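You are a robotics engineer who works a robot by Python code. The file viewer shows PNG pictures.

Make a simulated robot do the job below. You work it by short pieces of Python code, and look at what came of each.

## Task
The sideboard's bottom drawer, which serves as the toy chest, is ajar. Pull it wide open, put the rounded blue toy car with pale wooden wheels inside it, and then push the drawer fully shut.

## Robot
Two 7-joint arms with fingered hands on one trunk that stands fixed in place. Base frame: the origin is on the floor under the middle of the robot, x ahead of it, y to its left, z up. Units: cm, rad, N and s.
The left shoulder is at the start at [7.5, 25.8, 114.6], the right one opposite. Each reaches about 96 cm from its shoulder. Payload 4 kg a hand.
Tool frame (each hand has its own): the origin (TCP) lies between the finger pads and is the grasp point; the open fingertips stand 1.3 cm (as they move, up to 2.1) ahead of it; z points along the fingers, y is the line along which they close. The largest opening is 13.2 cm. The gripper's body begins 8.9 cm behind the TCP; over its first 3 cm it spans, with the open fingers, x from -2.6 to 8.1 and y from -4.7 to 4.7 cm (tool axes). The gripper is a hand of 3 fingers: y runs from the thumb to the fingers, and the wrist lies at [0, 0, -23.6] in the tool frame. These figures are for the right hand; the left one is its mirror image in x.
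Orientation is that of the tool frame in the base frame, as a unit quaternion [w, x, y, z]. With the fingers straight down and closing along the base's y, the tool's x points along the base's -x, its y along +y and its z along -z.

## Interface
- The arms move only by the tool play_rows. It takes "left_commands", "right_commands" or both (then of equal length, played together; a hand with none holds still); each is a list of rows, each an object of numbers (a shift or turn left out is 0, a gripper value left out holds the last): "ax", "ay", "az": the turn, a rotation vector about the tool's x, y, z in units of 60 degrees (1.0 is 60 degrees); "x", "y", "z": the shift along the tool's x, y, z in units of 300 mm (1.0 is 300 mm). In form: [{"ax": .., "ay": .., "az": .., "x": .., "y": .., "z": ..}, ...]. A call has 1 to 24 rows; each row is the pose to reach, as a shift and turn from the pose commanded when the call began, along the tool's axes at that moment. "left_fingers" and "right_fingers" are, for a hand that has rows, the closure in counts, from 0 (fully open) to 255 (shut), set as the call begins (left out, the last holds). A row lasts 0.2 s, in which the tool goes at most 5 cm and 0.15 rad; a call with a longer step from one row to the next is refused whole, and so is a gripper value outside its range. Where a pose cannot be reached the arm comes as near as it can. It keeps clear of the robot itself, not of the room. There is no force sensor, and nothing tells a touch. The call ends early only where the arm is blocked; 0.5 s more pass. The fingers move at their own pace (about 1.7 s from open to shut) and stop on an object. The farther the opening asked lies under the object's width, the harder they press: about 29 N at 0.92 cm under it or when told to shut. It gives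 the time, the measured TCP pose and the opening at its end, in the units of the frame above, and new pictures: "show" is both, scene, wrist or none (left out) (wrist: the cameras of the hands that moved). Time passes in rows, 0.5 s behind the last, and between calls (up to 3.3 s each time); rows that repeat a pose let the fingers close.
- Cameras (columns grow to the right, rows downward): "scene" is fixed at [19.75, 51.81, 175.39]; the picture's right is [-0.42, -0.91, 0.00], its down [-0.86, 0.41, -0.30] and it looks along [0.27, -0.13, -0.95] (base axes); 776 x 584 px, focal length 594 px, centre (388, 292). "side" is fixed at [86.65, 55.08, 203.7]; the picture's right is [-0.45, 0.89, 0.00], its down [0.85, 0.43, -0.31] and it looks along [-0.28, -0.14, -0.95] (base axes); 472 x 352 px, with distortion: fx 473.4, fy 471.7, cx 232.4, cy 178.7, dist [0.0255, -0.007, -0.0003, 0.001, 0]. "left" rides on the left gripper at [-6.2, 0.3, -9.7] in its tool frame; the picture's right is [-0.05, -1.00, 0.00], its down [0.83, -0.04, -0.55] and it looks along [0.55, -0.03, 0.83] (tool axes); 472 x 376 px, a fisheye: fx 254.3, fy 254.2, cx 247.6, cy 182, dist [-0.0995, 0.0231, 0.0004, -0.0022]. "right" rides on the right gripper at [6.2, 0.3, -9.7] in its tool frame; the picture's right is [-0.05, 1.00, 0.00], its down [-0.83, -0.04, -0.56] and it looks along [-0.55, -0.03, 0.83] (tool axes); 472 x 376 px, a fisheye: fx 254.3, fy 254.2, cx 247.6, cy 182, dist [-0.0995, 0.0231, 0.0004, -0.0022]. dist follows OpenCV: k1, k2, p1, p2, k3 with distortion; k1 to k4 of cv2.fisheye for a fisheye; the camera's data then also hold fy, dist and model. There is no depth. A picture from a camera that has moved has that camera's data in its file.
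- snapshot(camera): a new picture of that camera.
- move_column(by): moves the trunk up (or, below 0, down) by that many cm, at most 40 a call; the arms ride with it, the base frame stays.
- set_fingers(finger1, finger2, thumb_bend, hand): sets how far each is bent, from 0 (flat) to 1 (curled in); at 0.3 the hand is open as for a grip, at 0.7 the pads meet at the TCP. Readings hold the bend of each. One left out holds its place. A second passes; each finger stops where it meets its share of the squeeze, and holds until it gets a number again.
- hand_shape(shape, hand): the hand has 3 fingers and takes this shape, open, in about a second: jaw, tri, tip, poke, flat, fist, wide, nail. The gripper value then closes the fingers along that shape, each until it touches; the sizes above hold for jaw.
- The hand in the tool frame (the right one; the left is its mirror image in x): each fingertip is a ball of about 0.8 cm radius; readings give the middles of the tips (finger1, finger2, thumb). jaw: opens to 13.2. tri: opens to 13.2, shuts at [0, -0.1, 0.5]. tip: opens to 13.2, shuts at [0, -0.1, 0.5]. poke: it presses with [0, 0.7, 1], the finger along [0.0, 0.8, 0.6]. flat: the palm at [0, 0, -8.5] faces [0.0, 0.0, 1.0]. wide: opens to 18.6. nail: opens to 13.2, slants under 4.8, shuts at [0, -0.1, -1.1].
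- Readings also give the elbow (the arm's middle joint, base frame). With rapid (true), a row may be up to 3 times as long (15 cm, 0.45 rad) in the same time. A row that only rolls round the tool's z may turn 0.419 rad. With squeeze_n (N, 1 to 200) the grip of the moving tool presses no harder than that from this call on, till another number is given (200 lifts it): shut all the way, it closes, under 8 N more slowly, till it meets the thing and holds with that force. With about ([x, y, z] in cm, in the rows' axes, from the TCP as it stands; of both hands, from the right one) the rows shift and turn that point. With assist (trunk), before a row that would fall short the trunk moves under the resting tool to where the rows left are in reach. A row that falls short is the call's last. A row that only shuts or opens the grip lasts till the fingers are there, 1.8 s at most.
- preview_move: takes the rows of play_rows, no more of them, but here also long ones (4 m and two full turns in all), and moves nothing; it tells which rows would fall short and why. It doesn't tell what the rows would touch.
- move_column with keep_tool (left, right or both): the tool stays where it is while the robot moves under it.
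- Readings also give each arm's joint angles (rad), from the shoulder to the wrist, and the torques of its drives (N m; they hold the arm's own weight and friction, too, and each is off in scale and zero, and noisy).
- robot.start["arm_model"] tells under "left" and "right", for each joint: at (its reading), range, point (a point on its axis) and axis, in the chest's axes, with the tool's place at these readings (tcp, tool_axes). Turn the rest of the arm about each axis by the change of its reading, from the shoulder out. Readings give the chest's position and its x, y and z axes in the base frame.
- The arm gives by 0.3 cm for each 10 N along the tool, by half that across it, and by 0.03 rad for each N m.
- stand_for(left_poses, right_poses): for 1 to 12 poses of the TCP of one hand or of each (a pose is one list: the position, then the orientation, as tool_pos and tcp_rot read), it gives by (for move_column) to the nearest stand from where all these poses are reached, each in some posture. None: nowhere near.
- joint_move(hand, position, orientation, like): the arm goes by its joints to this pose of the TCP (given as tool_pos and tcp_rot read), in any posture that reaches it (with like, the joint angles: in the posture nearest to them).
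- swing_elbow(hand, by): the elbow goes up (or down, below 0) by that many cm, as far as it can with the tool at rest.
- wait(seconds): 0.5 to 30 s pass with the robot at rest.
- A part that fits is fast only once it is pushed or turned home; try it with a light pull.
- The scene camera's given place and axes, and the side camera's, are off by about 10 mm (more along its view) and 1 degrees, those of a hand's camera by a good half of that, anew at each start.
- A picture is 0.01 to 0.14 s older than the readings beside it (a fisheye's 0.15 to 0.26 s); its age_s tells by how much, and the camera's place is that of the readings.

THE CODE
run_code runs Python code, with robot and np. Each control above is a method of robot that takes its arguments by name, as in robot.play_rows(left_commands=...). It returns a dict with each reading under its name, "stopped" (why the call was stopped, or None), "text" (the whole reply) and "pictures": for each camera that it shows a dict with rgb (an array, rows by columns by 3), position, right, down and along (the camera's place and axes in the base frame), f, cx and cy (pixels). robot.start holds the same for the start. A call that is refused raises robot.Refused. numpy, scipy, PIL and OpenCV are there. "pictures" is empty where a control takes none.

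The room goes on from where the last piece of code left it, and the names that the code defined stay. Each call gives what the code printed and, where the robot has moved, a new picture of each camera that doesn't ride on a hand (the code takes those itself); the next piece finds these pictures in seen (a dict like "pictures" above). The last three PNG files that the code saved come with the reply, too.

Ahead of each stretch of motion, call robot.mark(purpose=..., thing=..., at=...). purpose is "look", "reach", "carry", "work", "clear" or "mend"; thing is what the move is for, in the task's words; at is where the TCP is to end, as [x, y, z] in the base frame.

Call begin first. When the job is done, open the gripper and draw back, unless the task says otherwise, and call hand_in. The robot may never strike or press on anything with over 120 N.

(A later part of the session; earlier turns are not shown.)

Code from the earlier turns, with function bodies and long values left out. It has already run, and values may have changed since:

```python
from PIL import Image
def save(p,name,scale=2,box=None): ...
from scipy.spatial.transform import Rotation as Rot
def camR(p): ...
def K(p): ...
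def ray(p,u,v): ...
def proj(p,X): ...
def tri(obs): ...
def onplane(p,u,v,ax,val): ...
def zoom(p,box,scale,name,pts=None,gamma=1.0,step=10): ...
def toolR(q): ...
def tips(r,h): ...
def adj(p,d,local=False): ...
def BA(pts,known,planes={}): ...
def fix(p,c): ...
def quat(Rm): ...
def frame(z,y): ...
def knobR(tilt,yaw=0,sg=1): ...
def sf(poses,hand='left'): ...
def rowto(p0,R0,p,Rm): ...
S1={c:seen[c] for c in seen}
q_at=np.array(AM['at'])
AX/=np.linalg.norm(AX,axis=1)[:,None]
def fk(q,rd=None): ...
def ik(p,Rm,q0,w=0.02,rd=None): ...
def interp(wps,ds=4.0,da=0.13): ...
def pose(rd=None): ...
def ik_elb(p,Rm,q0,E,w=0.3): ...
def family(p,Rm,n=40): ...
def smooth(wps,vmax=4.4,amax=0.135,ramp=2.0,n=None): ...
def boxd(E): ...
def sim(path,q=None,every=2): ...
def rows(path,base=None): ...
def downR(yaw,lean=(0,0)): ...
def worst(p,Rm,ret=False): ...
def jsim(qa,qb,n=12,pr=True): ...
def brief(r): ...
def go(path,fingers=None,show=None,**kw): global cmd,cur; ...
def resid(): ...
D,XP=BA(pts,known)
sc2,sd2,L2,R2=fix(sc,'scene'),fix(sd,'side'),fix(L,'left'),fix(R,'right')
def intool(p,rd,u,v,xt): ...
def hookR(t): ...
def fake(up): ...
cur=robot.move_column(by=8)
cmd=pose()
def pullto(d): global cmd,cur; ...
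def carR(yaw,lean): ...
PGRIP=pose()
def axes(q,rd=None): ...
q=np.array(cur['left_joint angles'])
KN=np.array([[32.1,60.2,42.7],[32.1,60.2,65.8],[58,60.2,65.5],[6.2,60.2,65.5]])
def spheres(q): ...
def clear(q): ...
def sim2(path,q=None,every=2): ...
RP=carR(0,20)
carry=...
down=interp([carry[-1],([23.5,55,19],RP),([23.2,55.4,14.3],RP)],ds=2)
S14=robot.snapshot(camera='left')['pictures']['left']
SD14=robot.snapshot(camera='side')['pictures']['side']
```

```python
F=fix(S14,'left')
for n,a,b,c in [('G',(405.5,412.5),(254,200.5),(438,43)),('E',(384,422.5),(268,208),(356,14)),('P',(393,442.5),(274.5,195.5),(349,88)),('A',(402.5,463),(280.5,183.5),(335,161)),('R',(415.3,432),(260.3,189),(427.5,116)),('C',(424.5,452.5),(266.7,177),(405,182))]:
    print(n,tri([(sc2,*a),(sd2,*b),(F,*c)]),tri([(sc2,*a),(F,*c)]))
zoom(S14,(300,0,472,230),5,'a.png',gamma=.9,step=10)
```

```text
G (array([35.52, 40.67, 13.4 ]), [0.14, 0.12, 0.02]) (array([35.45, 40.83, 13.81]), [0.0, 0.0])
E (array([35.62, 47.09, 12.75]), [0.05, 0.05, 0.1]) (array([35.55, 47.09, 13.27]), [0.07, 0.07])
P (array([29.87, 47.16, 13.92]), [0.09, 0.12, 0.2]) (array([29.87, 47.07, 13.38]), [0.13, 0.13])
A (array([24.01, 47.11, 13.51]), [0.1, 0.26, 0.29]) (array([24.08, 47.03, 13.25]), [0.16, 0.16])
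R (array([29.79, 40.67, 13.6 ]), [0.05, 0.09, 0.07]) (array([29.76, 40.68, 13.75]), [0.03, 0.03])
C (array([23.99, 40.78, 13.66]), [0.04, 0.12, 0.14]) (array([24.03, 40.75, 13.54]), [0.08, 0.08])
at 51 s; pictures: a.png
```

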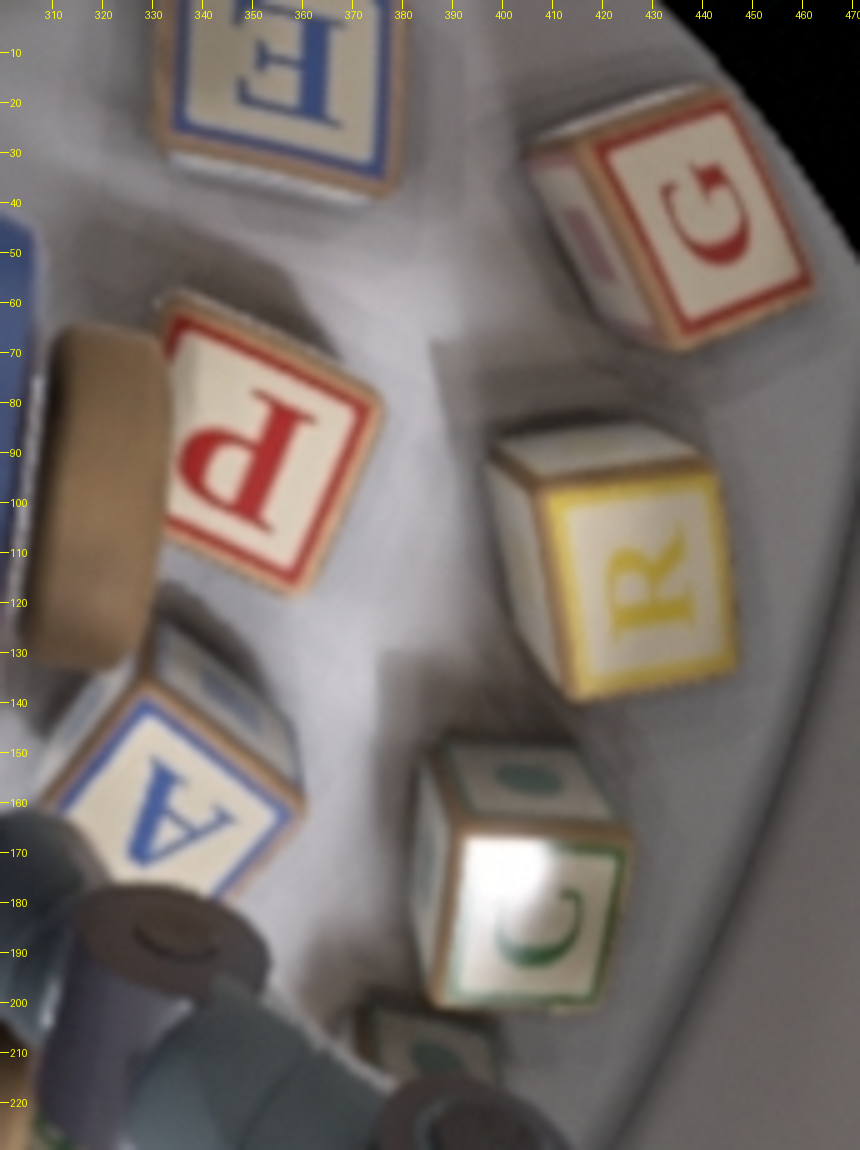

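```python
for nm,cs in [('R',[(407,96),(443,91),(447.5,134),(413,140.5)]),('C',[(390,163),(426,166),(420,202),(386,201)]),('P',[(334.5,57),(377,79),(360,120)]),('A',[(306,162),(329,135),(361,160)])]:
    X=np.array([onplane(F,u,v,2,13.5) for u,v in cs]);print(nm,X[:,:2].tolist(),np.linalg.norm(np.diff(X,axis=0),axis=1).round(2))
for top,bot in [((407,96),(397,89)),((390,163),(385,148)),((329,135),(332,123))]:
    X=onplane(F,*top,2,13.5);zs=np.arange(8,13,.05)
    print('floor',zs[np.argmin([np.linalg.norm(proj(F,[X[0],X[1],z])[0]-bot) for z in zs])])
print('back',[onplane(F,u,v,2,10.3) for u,v in [(147,20),(148,100)]])
print(PGRIP[0][2]-79.72)
```

```text
R [[30.62, 42.61], [32.07, 39.67], [29.04, 38.26], [27.54, 41.22]] [3.28 3.34 3.32]
C [[25.24, 42.55], [25.92, 39.3], [22.66, 38.41], [21.9, 41.67]] [3.32 3.38 3.35]
P [[31.89, 48.23], [31.11, 45.09], [27.84, 45.75]] [3.24 3.34]
A [[23.56, 49.07], [26.14, 47.76], [24.83, 44.93]] [2.89 3.12]
floor 10.400000000000034
floor 10.650000000000038
floor 10.500000000000036
back [array([35.02, 66.68, 10.3 ]), array([25.69, 66.59, 10.3 ])]
3.700000000000003
at 51 s; pictures: none, as the robot has not moved
```

```python
PPc=np.array([23.6,55.65,14.05])
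dn=smooth([cmd,([24.2,54.8,19],RP),([23.7,55.55,16.3],RP),(PPc,RP)],vmax=2,ramp=3)
print(robot.preview_move(left_commands=rows(dn))['text']);print(np.round([p for p,_ in dn],1))
go(dn)
S15=robot.snapshot(camera='left')['pictures']['left']
zoom(S15,(0,0,472,376),2.5,'a.png',gamma=.8,step=20)
print(clear(np.array(cur['left_joint angles'])).round(1))
```

```text
every row is in reach
left fingertips at the last pose, as now bent (base frame): [[24.6, 58.2, 14.6], [22.2, 58.2, 14.6], [23.4, 53.5, 13.1]]
[[25.9 51.3 20.9]
 [25.5 52.2 20.7]
 [24.8 53.6 20.1]
 [24.1 54.9 18.8]
 [23.8 55.5 17. ]
 [23.6 55.6 15.4]
 [23.6 55.6 14.4]
 [23.6 55.6 14. ]]
stopped None
time_s: 53.0
left_tool_pos: [23.35, 55.77, 14.14]
left_tcp_rot: [-0.001, -0.002, 0.985, 0.17]
left_opening: 3.52
left_shape: jaw
left_bend: [0.6, 0.6, 0.6]
left_fingertips: [[-1.25, 2.53, 0.55], [1.18, 2.53, 0.45], [-0.03, -2.55, 0.36]]
left_joint angles: [0.677, 0.593, -1.923, 0.435, -2.094, 0.227, -0.791]
left_joint torques: [4.85, 13.8, -0.2, -3.58, -0.24, -0.11, 0.04]
left_elbow: [20.78, 42.34, 73.73]
left joints allow a turn about the tool's z of: [2.443, -4.538]
trunk travel left (down, up): [-8.5, 37.7]
chest position: [9.42, 0.19, 103.66]
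[13.1 14.2  8.3  8.5  8.2  8.2  7.   3.8  2.7  3.7]
at 53 s; pictures: scene, side, a.png
```

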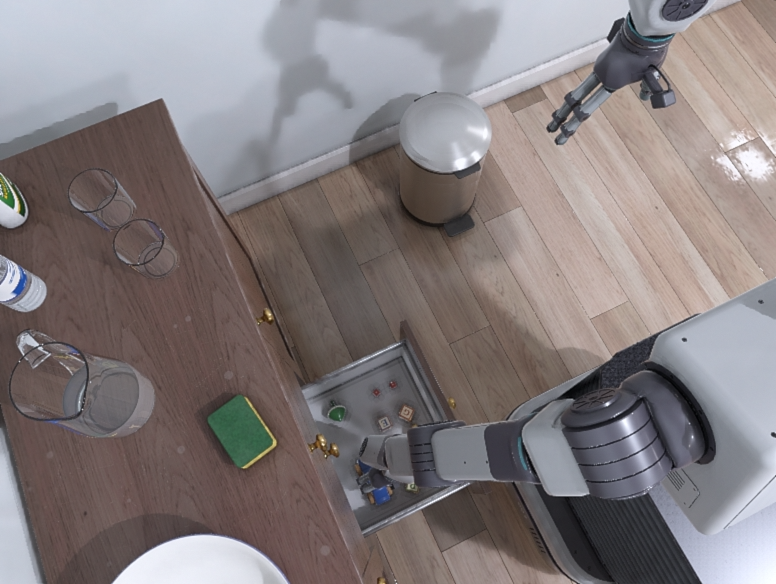

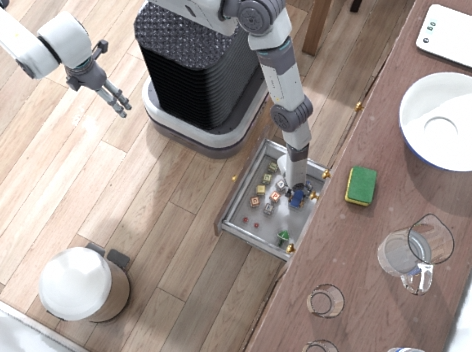

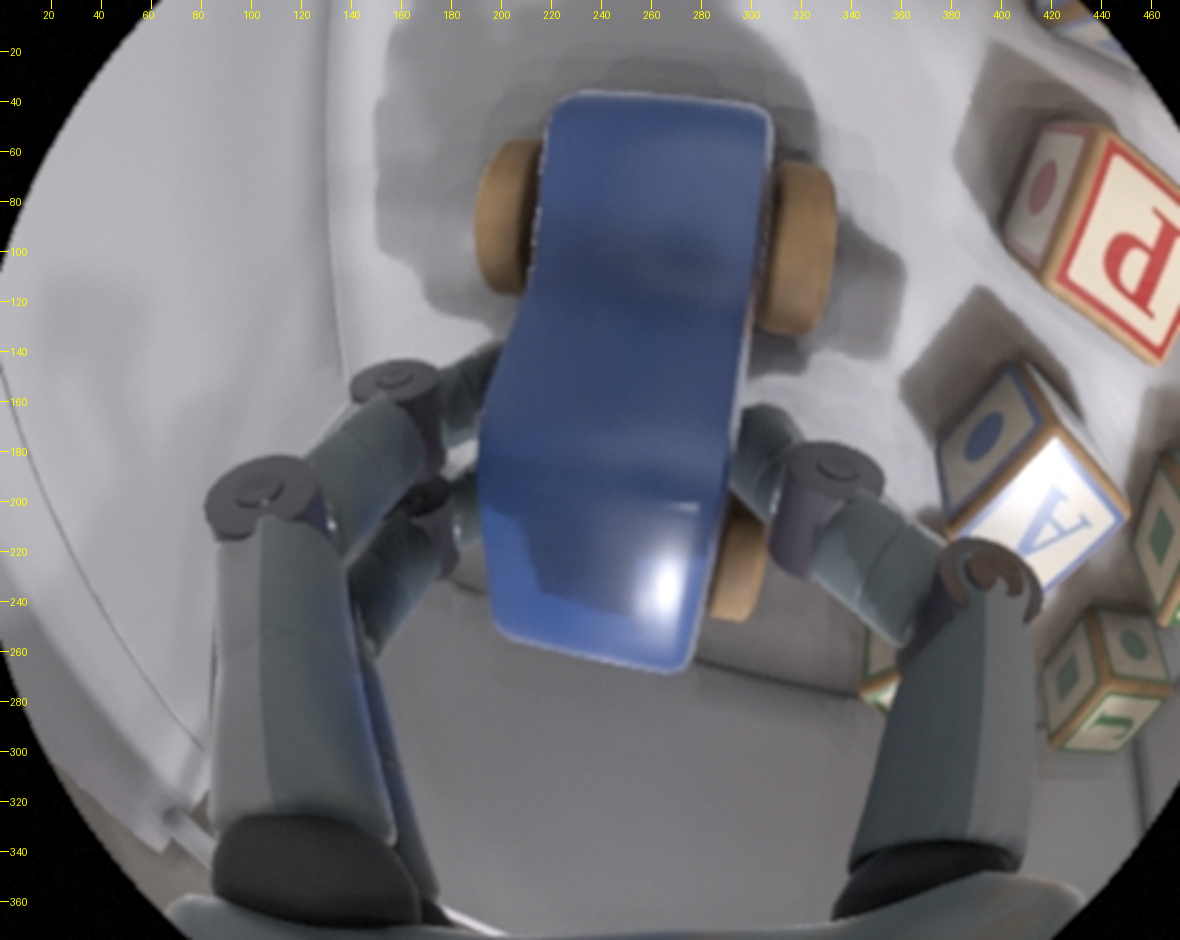

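```python
G=fix(S15,'left')
print('A top',tri([(F,329,135),(G,421,173)]),'A bottom',tri([(F,332,123),(G,410,145)]))
print('A top r',tri([(F,361,160),(G,452,205)]))
print('P corner',tri([(F,360,120),(G,463,145)]),tri([(F,334.5,57),(G,441,49)]))
for top,bot in [((421,173),(410,145)),((379,214),(374,180)),((417,117),(401,97))]:
    X=onplane(G,*top,2,13.5);zs=np.arange(8,13,.05)
    print('floor',X,zs[np.argmin([np.linalg.norm(proj(G,[X[0],X[1],z])[0]-bot) for z in zs])])
```

```text
A top (array([26.07, 47.81, 14.06]), [0.26, 0.26]) A bottom (array([26.12, 47.63, 11.  ]), [0.19, 0.19])
A top r (array([24.86, 45.04, 14.  ]), [0.18, 0.18])
P corner (array([27.8 , 45.78, 13.74]), [0.1, 0.1]) (array([31.68, 48.15, 13.57]), [0.22, 0.22])
floor [25.55 47.51 13.5 ] 10.350000000000033
floor [22.72 48.87 13.5 ] 10.05000000000003
floor [28.04 48.65 13.5 ] 9.900000000000027
at 53 s; pictures: none, as the robot has not moved
```

```python
up=[(PPc,RP),(PPc,RP)]+smooth([cmd,(PPc+[0,-0.15,3.5],RP),([24.6,54,21.5],RP)],vmax=2.4,ramp=1.5)
robot.mark(purpose='clear',thing="the blue toy car",at=[24.6,54,21.5])
go(up,fingers=145)
S16=robot.snapshot(camera='left')['pictures']['left']
zoom(S16,(0,0,472,376),2.5,'a.png',gamma=.8,step=20)
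RU=hookR(40);PU=np.array([38,28,26.5])
over=smooth([cmd,([32,47,28],hookR(65)),([37.5,38,35.5],hookR(54)),([38,29,34.5],hookR(45)),([38,27.3,29.5],hookR(41)),(PU,RU)],vmax=4,ramp=2)
push=interp([(PU,RU),([38,61.8,26.5],RU)],ds=4.8)
print(np.round([p for p,_ in over],1))
sim2(over+push,every=2)
print(len(over),len(push),robot.preview_move(left_commands=rows(over+push))['text'])
```

```text
stopped None
time_s: 56.6
left_tool_pos: [24.38, 54.05, 21.68]
left_tcp_rot: [0.0, -0.003, 0.985, 0.17]
left_opening: 5.74
left_shape: jaw
left_bend: [0.53, 0.53, 0.53]
left_fingertips: [[-1.17, 3.59, 0.47], [1.17, 3.68, 0.48], [0.03, -3.81, 0.38]]
left_joint angles: [0.894, 0.897, -1.983, 1.096, -2.58, 0.52, -0.318]
left_joint torques: [4.91, 14.2, 1.28, -0.2, 0.07, -0.18, 0.03]
left_elbow: [23.31, 50.43, 81.78]
left joints allow a turn about the tool's z of: [3.142, -4.363]
trunk travel left (down, up): [-8.5, 37.7]
chest position: [9.41, 0.2, 103.68]
[[25.2 53.4 22. ]
 [27.1 51.7 23.5]
 [29.5 49.4 25.5]
 [31.8 47.2 27.8]
 [34.  45.  30.3]
 [35.8 42.5 32.8]
 [37.1 39.5 34.9]
 [37.8 35.8 36. ]
 [38.  31.9 36. ]
 [38.  28.6 34. ]
 [38.  27.3 30.3]
 [38.  27.7 27.4]
 [38.  28.  26.5]]
0 [25.2 53.4 22. ] q [ 0.91  0.88 -1.99  1.09 -2.55  0.54 -0.34] e0.00 elb [24. 50. 81.] wr [25. 45. 44.] a6 [0.9 0.3 0.1] clear 3.7 (2)
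2 [29.5 49.4 25.5] q [ 1.01  0.91 -1.97  1.27 -2.54  0.75 -0.35] e0.00 elb [26. 51. 83.] wr [30. 40. 47.] a6 [0.9 0.3 0.1] clear 4.7 (2)
4 [34.  45.  30.3] q [ 1.12  0.9  -1.96  1.43 -2.53  1.01 -0.35] e0.00 elb [28. 50. 85.] wr [34. 34. 51.] a6 [0.9 0.3 0.2] clear 5.5 (0)
6 [37.1 39.5 34.9] q [ 1.2   0.8  -1.94  1.51 -2.51  1.3  -0.3 ] e0.00 elb [31. 48. 84.] wr [37. 26. 54.] a6 [1.  0.2 0.2] clear 7.6 (0)
8 [38.  31.9 36. ] q [ 1.18  0.57 -1.91  1.43 -2.49  1.54 -0.23] e0.00 elb [34. 42. 81.] wr [38. 16. 54.] a6 [1.  0.2 0.2] clear 13.6 (0)
10 [38.  27.3 30.3] q [ 1.05  0.27 -1.89  1.01 -2.52  1.56 -0.26] e0.00 elb [33. 32. 76.] wr [38. 10. 46.] a6 [1.  0.2 0.2] clear 21.5 (0)
12 [38.  28.  26.5] q [ 0.97  0.16 -1.88  0.74 -2.55  1.46 -0.31] e0.00 elb [31. 28. 74.] wr [38. 10. 42.] a6 [1.  0.2 0.2] clear 24.8 (0)
14 [38.  36.4 26.5] q [ 1.    0.34 -1.91  0.86 -2.56  1.39 -0.31] e0.00 elb [31. 34. 75.] wr [38. 18. 42.] a6 [1.  0.2 0.2] clear 19.3 (0)
16 [38.  44.9 26.5] q [ 1.01  0.48 -1.93  0.89 -2.57  1.28 -0.34] e0.00 elb [31. 39. 77.] wr [38. 27. 42.] a6 [0.9 0.2 0.3] clear 15.7 (0)
18 [38.  53.4 26.5] q [ 1.01  0.58 -1.94  0.84 -2.57  1.14 -0.4 ] e0.00 elb [30. 42. 78.] wr [38. 35. 42.] a6 [0.9 0.2 0.3] clear 10.8 (2)
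20 [38.  61.8 26.5] q [ 0.98  0.64 -1.92  0.7  -2.56  0.96 -0.49] e0.00 elb [29. 44. 78.] wr [38. 44. 42.] a6 [0.9 0.3 0.4] clear 6.8 (2)
13 8 every row is in reach
left fingertips at the last pose, as now bent (base frame): [[39.0, 64.6, 29.1], [36.6, 64.6, 29.1], [37.8, 59.8, 23.5]]
at 57 s; pictures: scene, side, a.png
```

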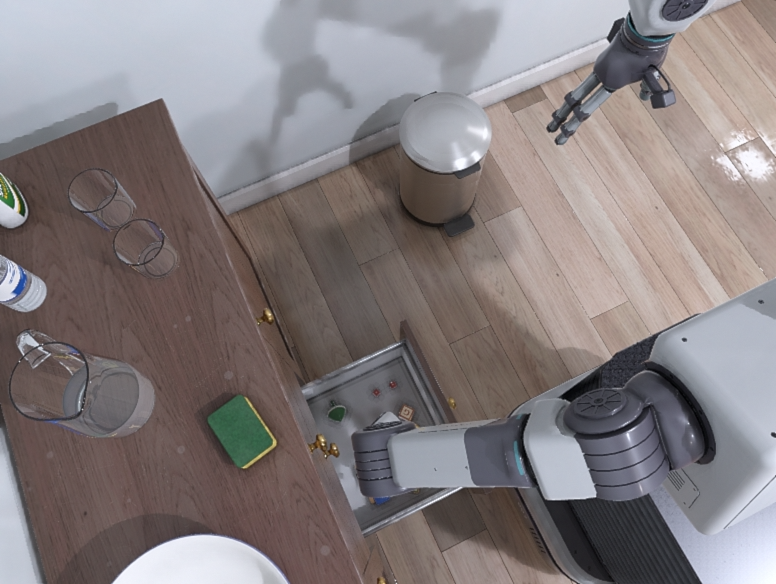

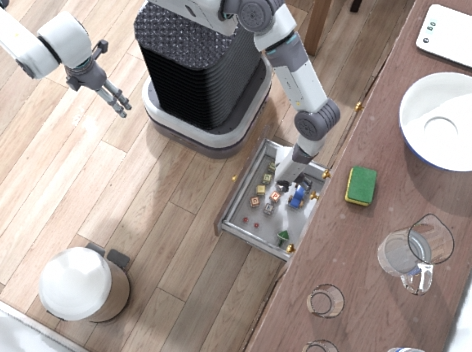

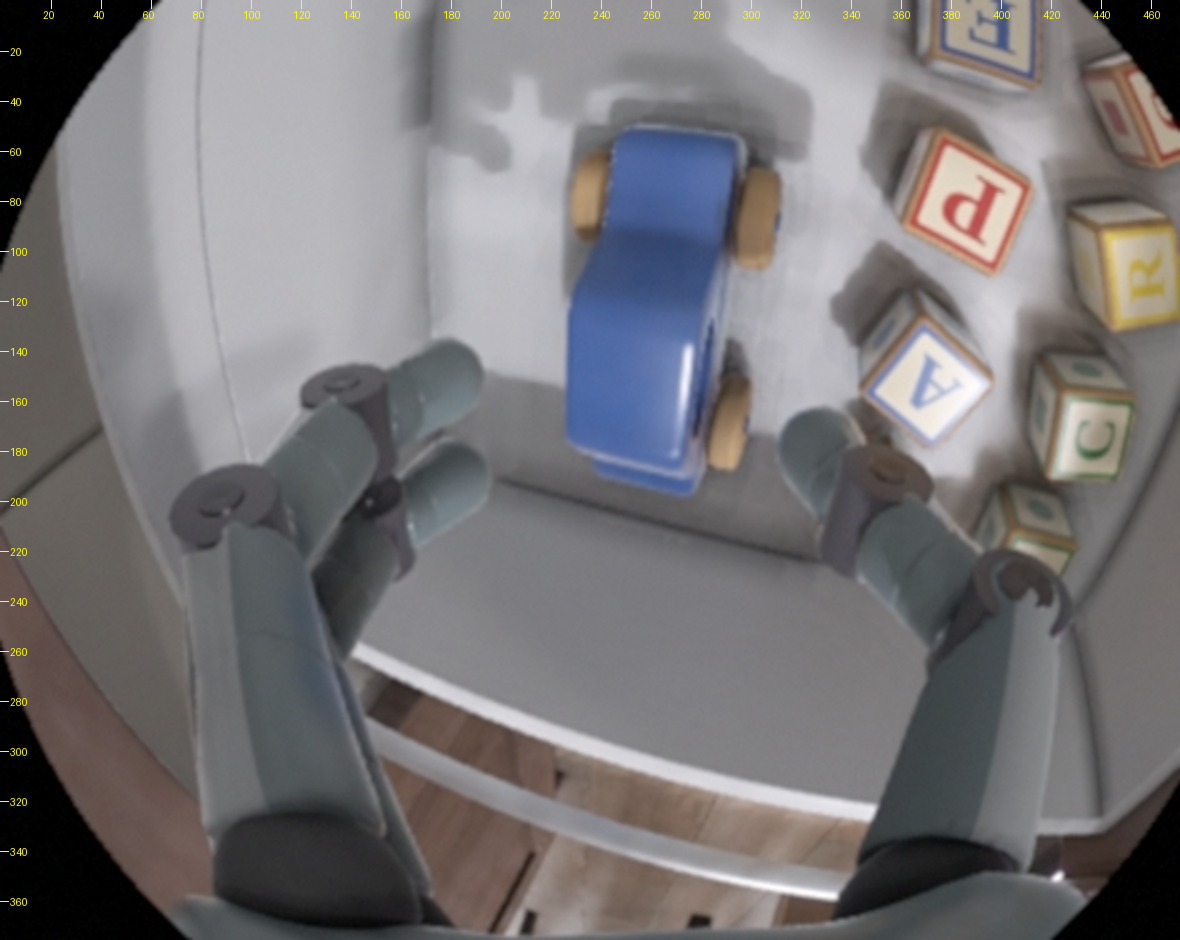

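```python
robot.mark(purpose='reach',thing="the bottom drawer's front",at=PU.tolist())
go(over,fingers=255)
S17=robot.snapshot(camera='left')['pictures']['left'];print(tips(cur,'left'))
zoom(S17,(0,0,472,376),2.5,'a.png',gamma=.7,step=20)
SC17=robot.snapshot(camera='scene')['pictures']['scene']
zoom(SC17,(280,300,540,560),4,'b.png',gamma=.7,step=20)
```

```text
stopped None
time_s: 59.8
left_tool_pos: [37.95, 28.02, 26.8]
left_tcp_rot: [-0.002, -0.003, 0.907, 0.42]
left_opening: 0.0
left_shape: jaw
left_bend: [0.73, 0.73, 0.72]
left_fingertips: [[-1.2, -0.01, 0.28], [1.17, 0.09, 0.37], [0.02, 0.08, 0.15]]
left_joint angles: [0.986, 0.18, -1.895, 0.796, -2.531, 1.473, -0.288]
left_joint torques: [9.39, -0.2, 2.94, 2.37, 0.22, 0.08, 0.09]
left_elbow: [31.68, 28.92, 73.82]
left joints allow a turn about the tool's z of: [2.793, -3.316]
trunk travel left (down, up): [-8.5, 37.7]
chest position: [9.39, -0.01, 103.74]
[[39.14828337 28.23560924 26.60992207]
 [36.77741465 28.35203183 26.63059376]
 [37.92877621 28.18599298 26.76400165]]
at 61 s; pictures: scene, side, a.png, b.png
```

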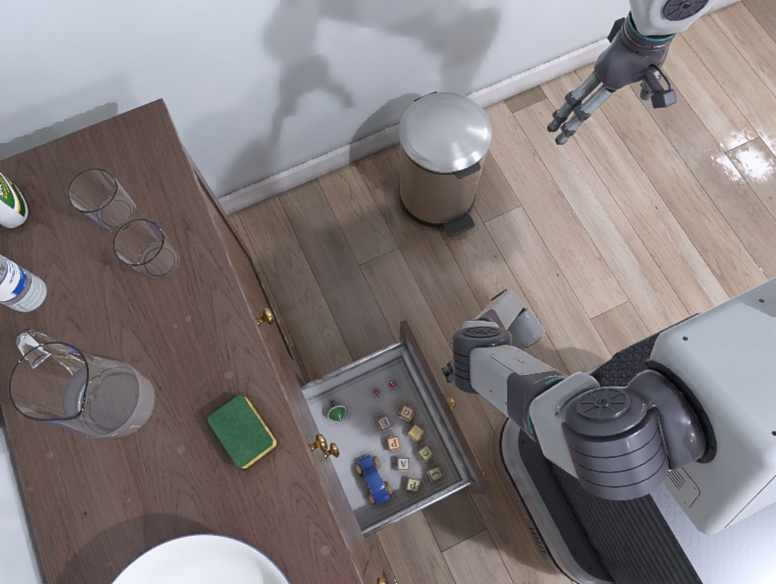

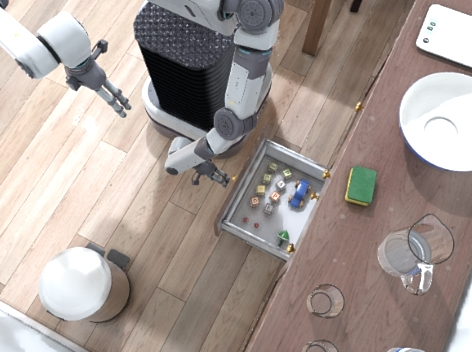

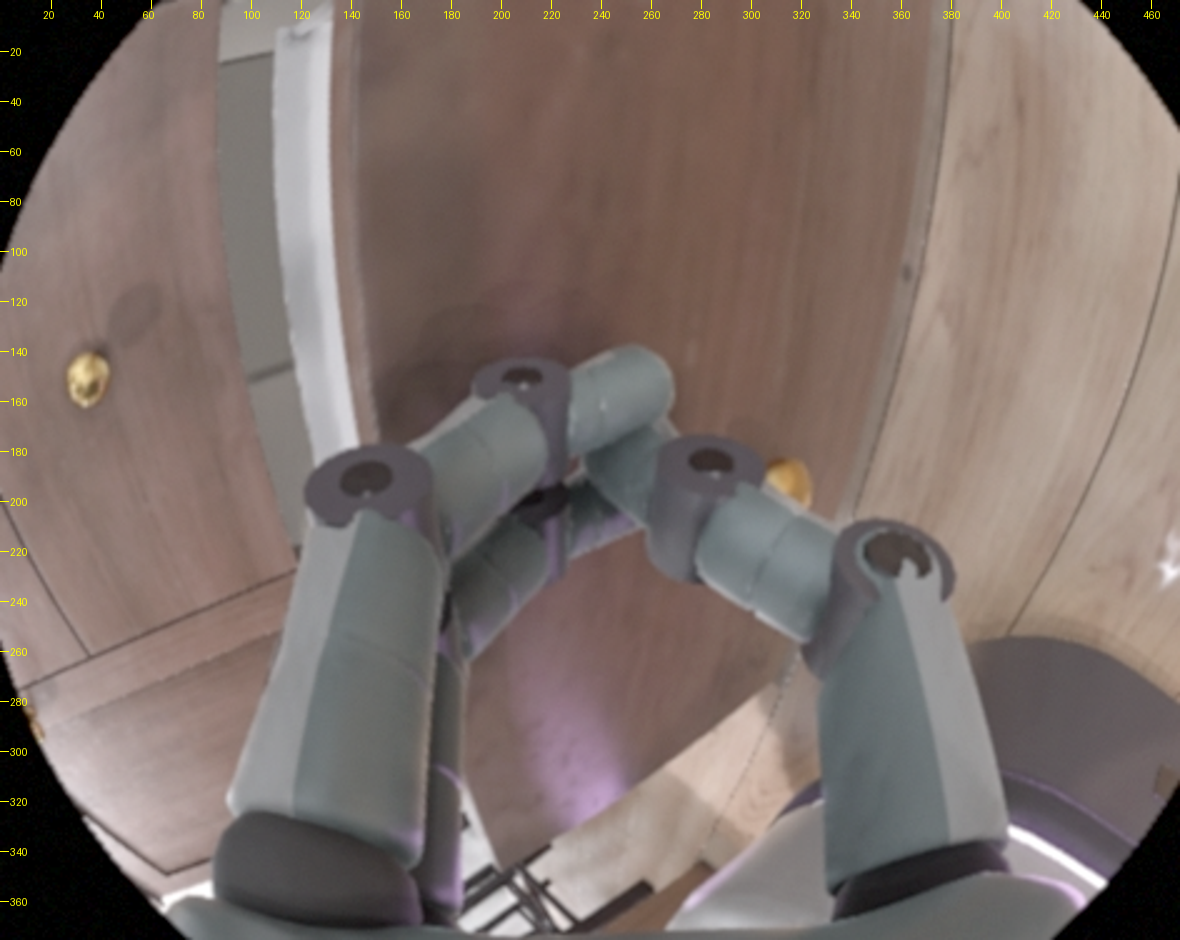

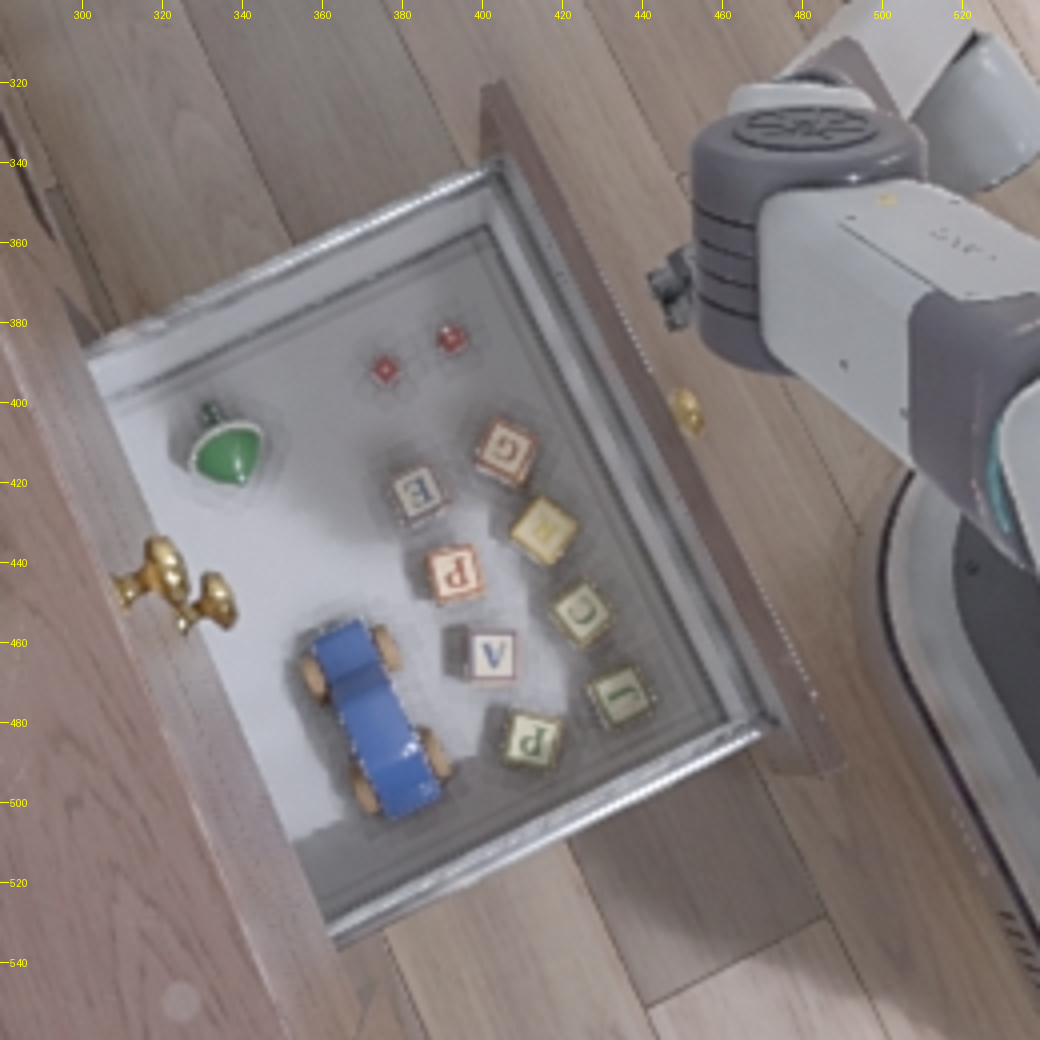

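```python
v=np.array([1.0,1.2,0.8,0.8,1.2,1.6,2,2,2.1,2.1,2.1,2.1,2.1,2.1,2,2,1.7,1.4,1.2,1.0,0.8,0.5,0.3,0.2]);yend=62.2
ys=28+np.cumsum(v)/v.sum()*(yend-28)
push=[(np.array([38,y,26.5]),RU) for y in ys]
print(robot.preview_move(left_commands=rows(push))['text'])
robot.mark(purpose='work',thing="the bottom drawer",at=[38,61.5,26.5])
go(push);print(tips(cur,'left'),clear(np.array(cur['left_joint angles'])).round(1))
S18=robot.snapshot(camera='left')['pictures']['left']
zoom(S18,(0,0,472,376),2.5,'a.png',gamma=.7,step=20)
SC18=robot.snapshot(camera='scene')['pictures']['scene']
zoom(SC18,(270,330,400,584),4,'b.png',gamma=.7,step=20)
R18=robot.snapshot(camera='right')['pictures']['right']
zoom(R18,(320,0,472,150),6,'c.png',gamma=.7)
```

```text
every row is in reach
left fingertips at the last pose, as now bent (base frame): [[39.0, 62.6, 26.6], [36.6, 62.6, 26.6], [37.8, 62.5, 26.7]]
stopped None
time_s: 67.9
left_tool_pos: [37.81, 61.22, 26.49]
left_tcp_rot: [0.0, -0.002, 0.907, 0.42]
left_opening: 0.0
left_shape: jaw
left_bend: [0.73, 0.73, 0.7]
left_fingertips: [[-1.2, 0.03, 0.39], [1.22, 0.0, 0.38], [0.01, -0.07, 0.19]]
left_joint angles: [1.002, 0.66, -1.957, 0.757, -2.55, 0.981, -0.45]
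left_joint torques: [7.97, 22.95, -0.88, -10.07, -1.87, 1.1, 0.05]
left_elbow: [28.56, 44.36, 78.93]
left joints allow a turn about the tool's z of: [2.618, -3.491]
trunk travel left (down, up): [-8.5, 37.7]
chest position: [9.37, 0.03, 103.75]
[[39.00922563 61.54117831 26.2626184 ]
 [36.58937076 61.50535847 26.24213954]
 [37.79993478 61.31957807 26.31369657]] [11.  12.1  6.7  9.9  7.7  9.  11.5 11.6 12.2 12.4]
at 69 s; pictures: scene, side, a.png, b.png, c.png
```

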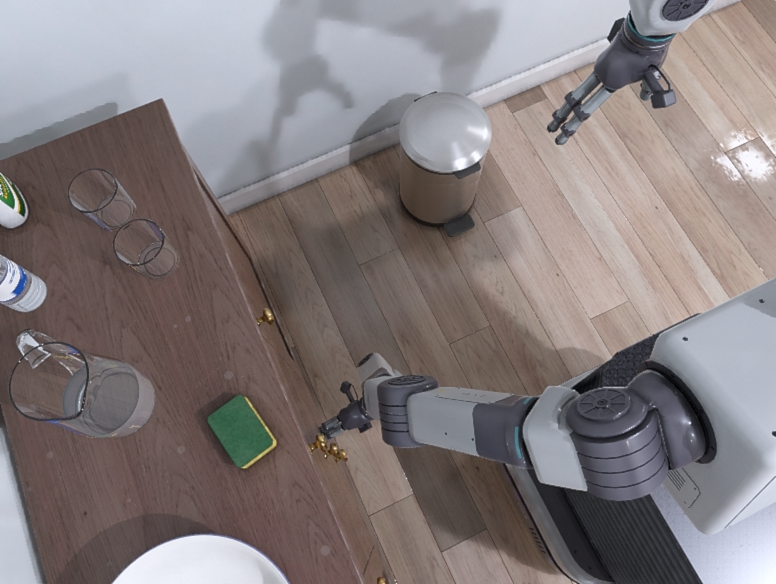

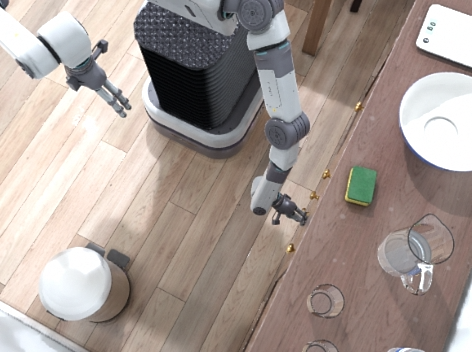

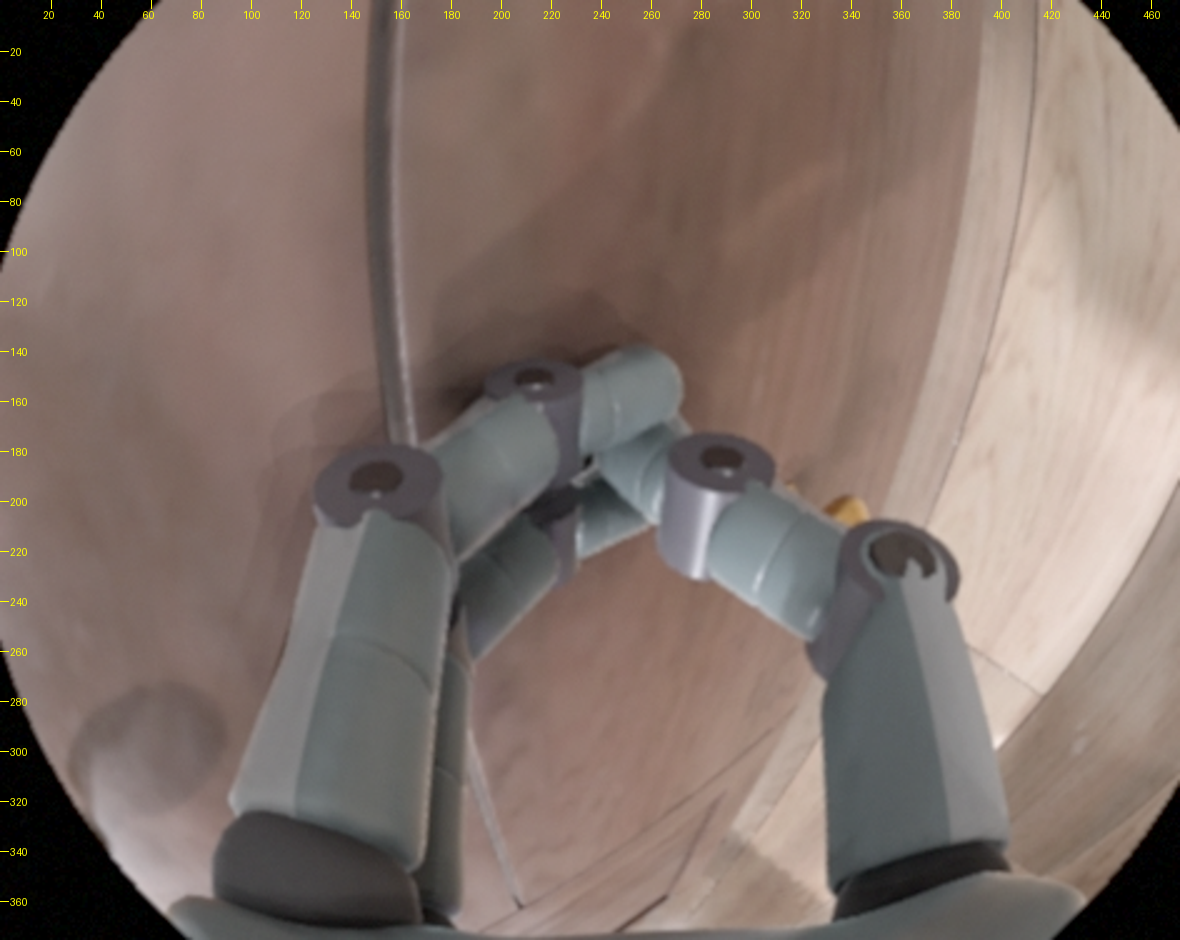

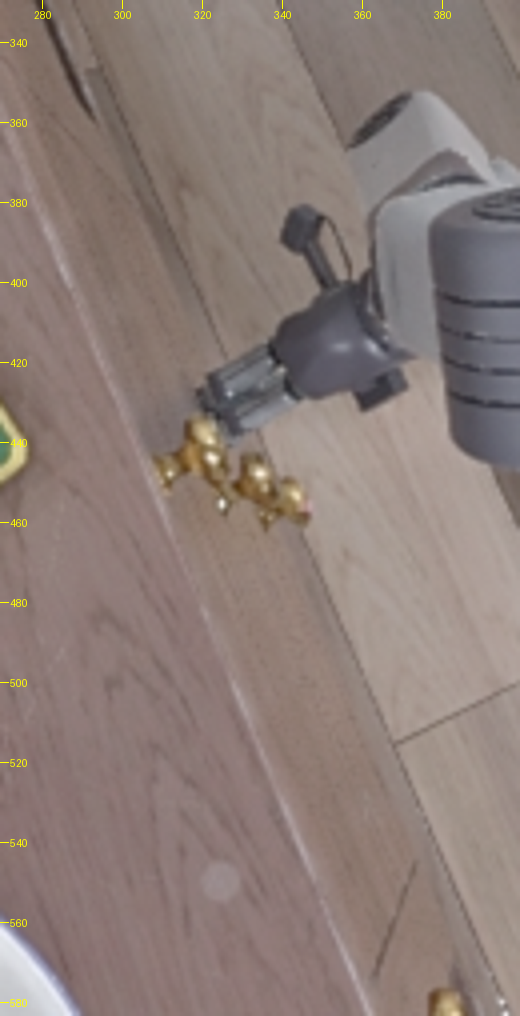

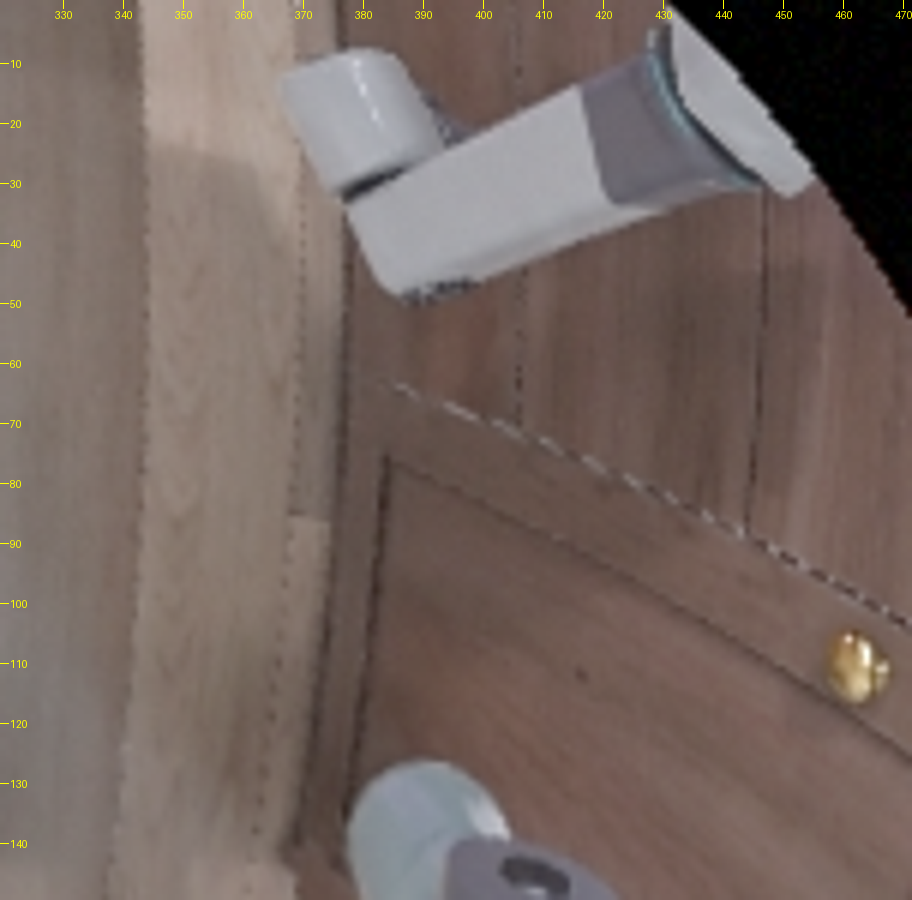

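```python
zoom(SC18,(300,425,360,470),16,'b.png',gamma=.8,step=5,pts=proj(sc2,[[32.1,60.15,19.02],XP['mid'],XP['top']]))
H=fix(S18,'left')
for uv in [(146,60),(156,60),(161,60)]: print(uv,onplane(H,*uv,1,62.7),onplane(H,*uv,2,30.45))
print(onplane(sc2,343,454.5,2,19.02))
zoom(S18,(120,0,260,140),7,'a.png',gamma=.8)
```

```text
(146, 60) [43.66 62.7  30.63] [43.61 63.25 30.45]
(156, 60) [43.59 62.7  30.24] [43.64 62.13 30.45]
(161, 60) [43.56 62.7  30.04] [43.66 61.66 30.45]
[32.23 60.13 19.02]
at 69 s; pictures: b.png, a.png
```

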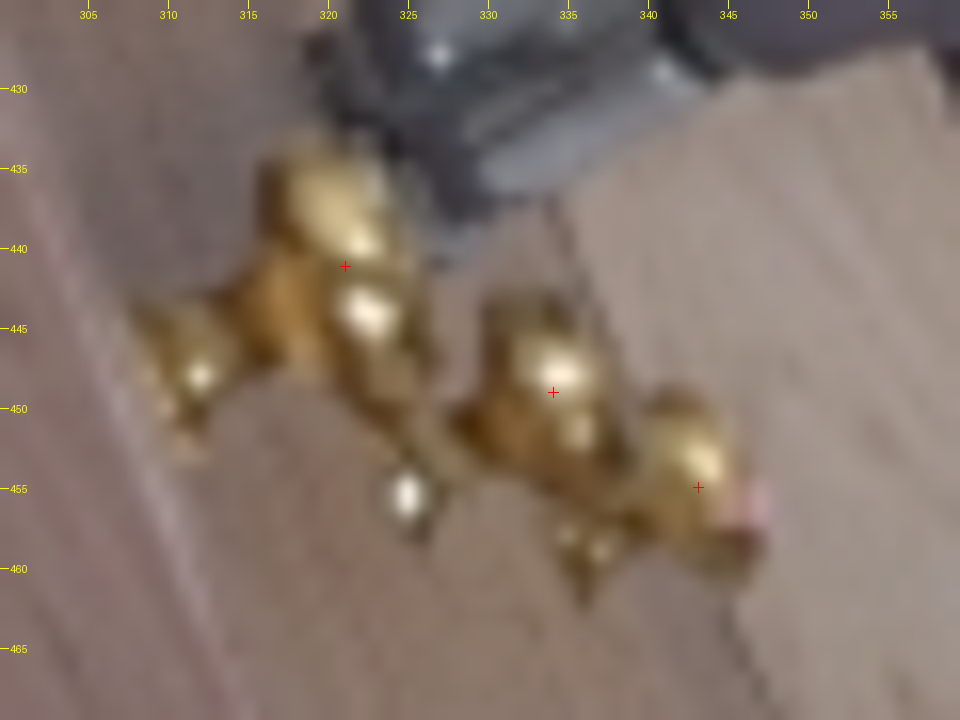

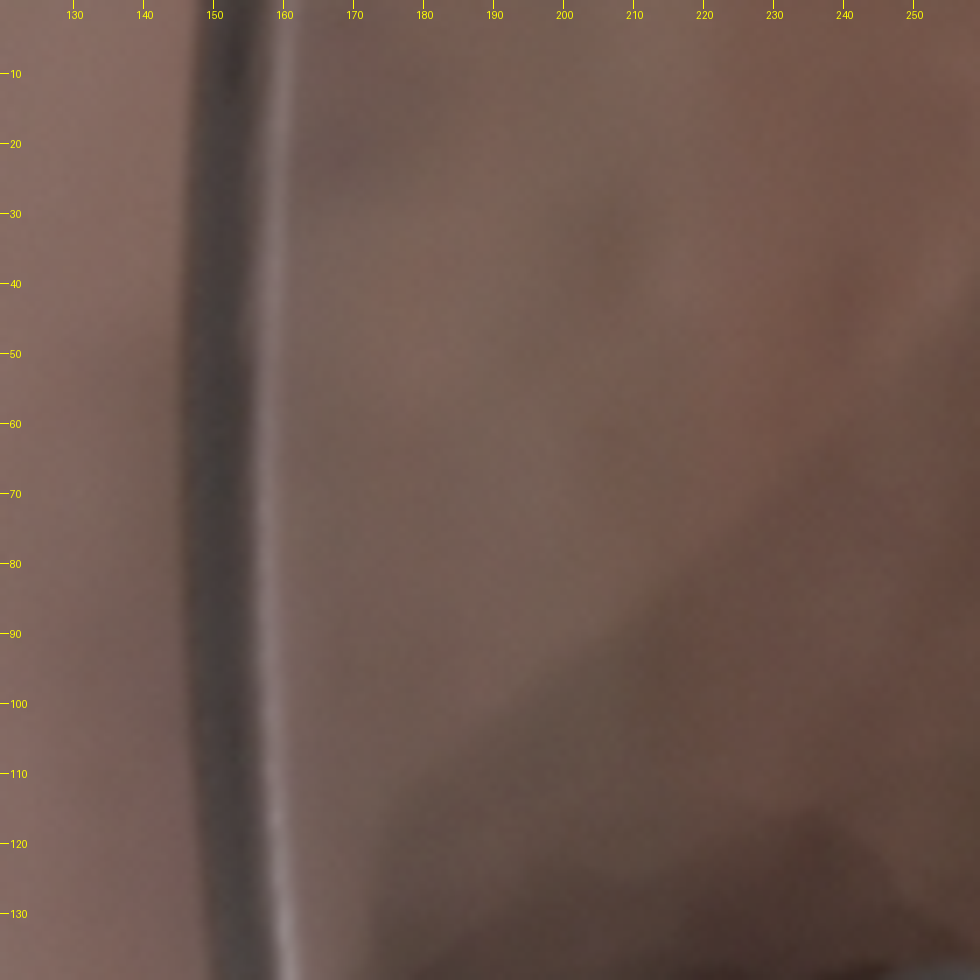

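```python
back=[(np.array(p,float),RU) for p in [[38,59.2,26.6],[38.1,55.5,27],[38.4,51.6,27.7],[38.9,48,28.6],[39.4,45,29.5],[39.8,43,30.2],[40,42,30.5]]]
print(robot.preview_move(left_commands=rows(back))['text'])
robot.mark(purpose='clear',thing="the bottom drawer",at=[40,42,30.5])
go(back,fingers=0)
S19=robot.snapshot(camera='left')['pictures']['left']
zoom(S19,(0,0,472,376),2.5,'a.png',gamma=.7,step=20)
SC19=robot.snapshot(camera='scene')['pictures']['scene']
zoom(SC19,(300,425,360,470),16,'b.png',gamma=.8,step=5,pts=proj(sc2,[[32.1,60.15,19.02],XP['mid'],XP['top']]))
Image.fromarray(np.concatenate([S1['scene']['rgb'][:,:300],SC19['rgb'][:,:300]],1)).resize((1200,1168)).save('c.png')
```

```text
every row is in reach
left fingertips at the last pose, as now bent (base frame): [[41.0, 42.4, 30.4], [38.6, 42.4, 30.4], [39.8, 42.1, 30.4]]
stopped None
time_s: 72.8
left_tool_pos: [39.85, 42.07, 30.76]
left_tcp_rot: [0.0, -0.003, 0.907, 0.421]
left_opening: 13.11
left_shape: jaw
left_bend: [0.3, 0.3, 0.3]
left_fingertips: [[-1.12, 7.32, 0.52], [1.27, 7.46, 0.63], [0.0, -7.47, 0.4]]
left_joint angles: [1.115, 0.539, -1.955, 1.112, -2.534, 1.414, -0.307]
left_joint torques: [9.72, 5.67, 3.95, 1.64, 0.28, 0.16, 0.0]
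left_elbow: [32.68, 40.77, 79.36]
left joints allow a turn about the tool's z of: [2.793, -3.491]
trunk travel left (down, up): [-8.5, 37.7]
chest position: [9.49, -0.0, 103.66]
at 73 s; pictures: scene, side, a.png, b.png, c.png
```

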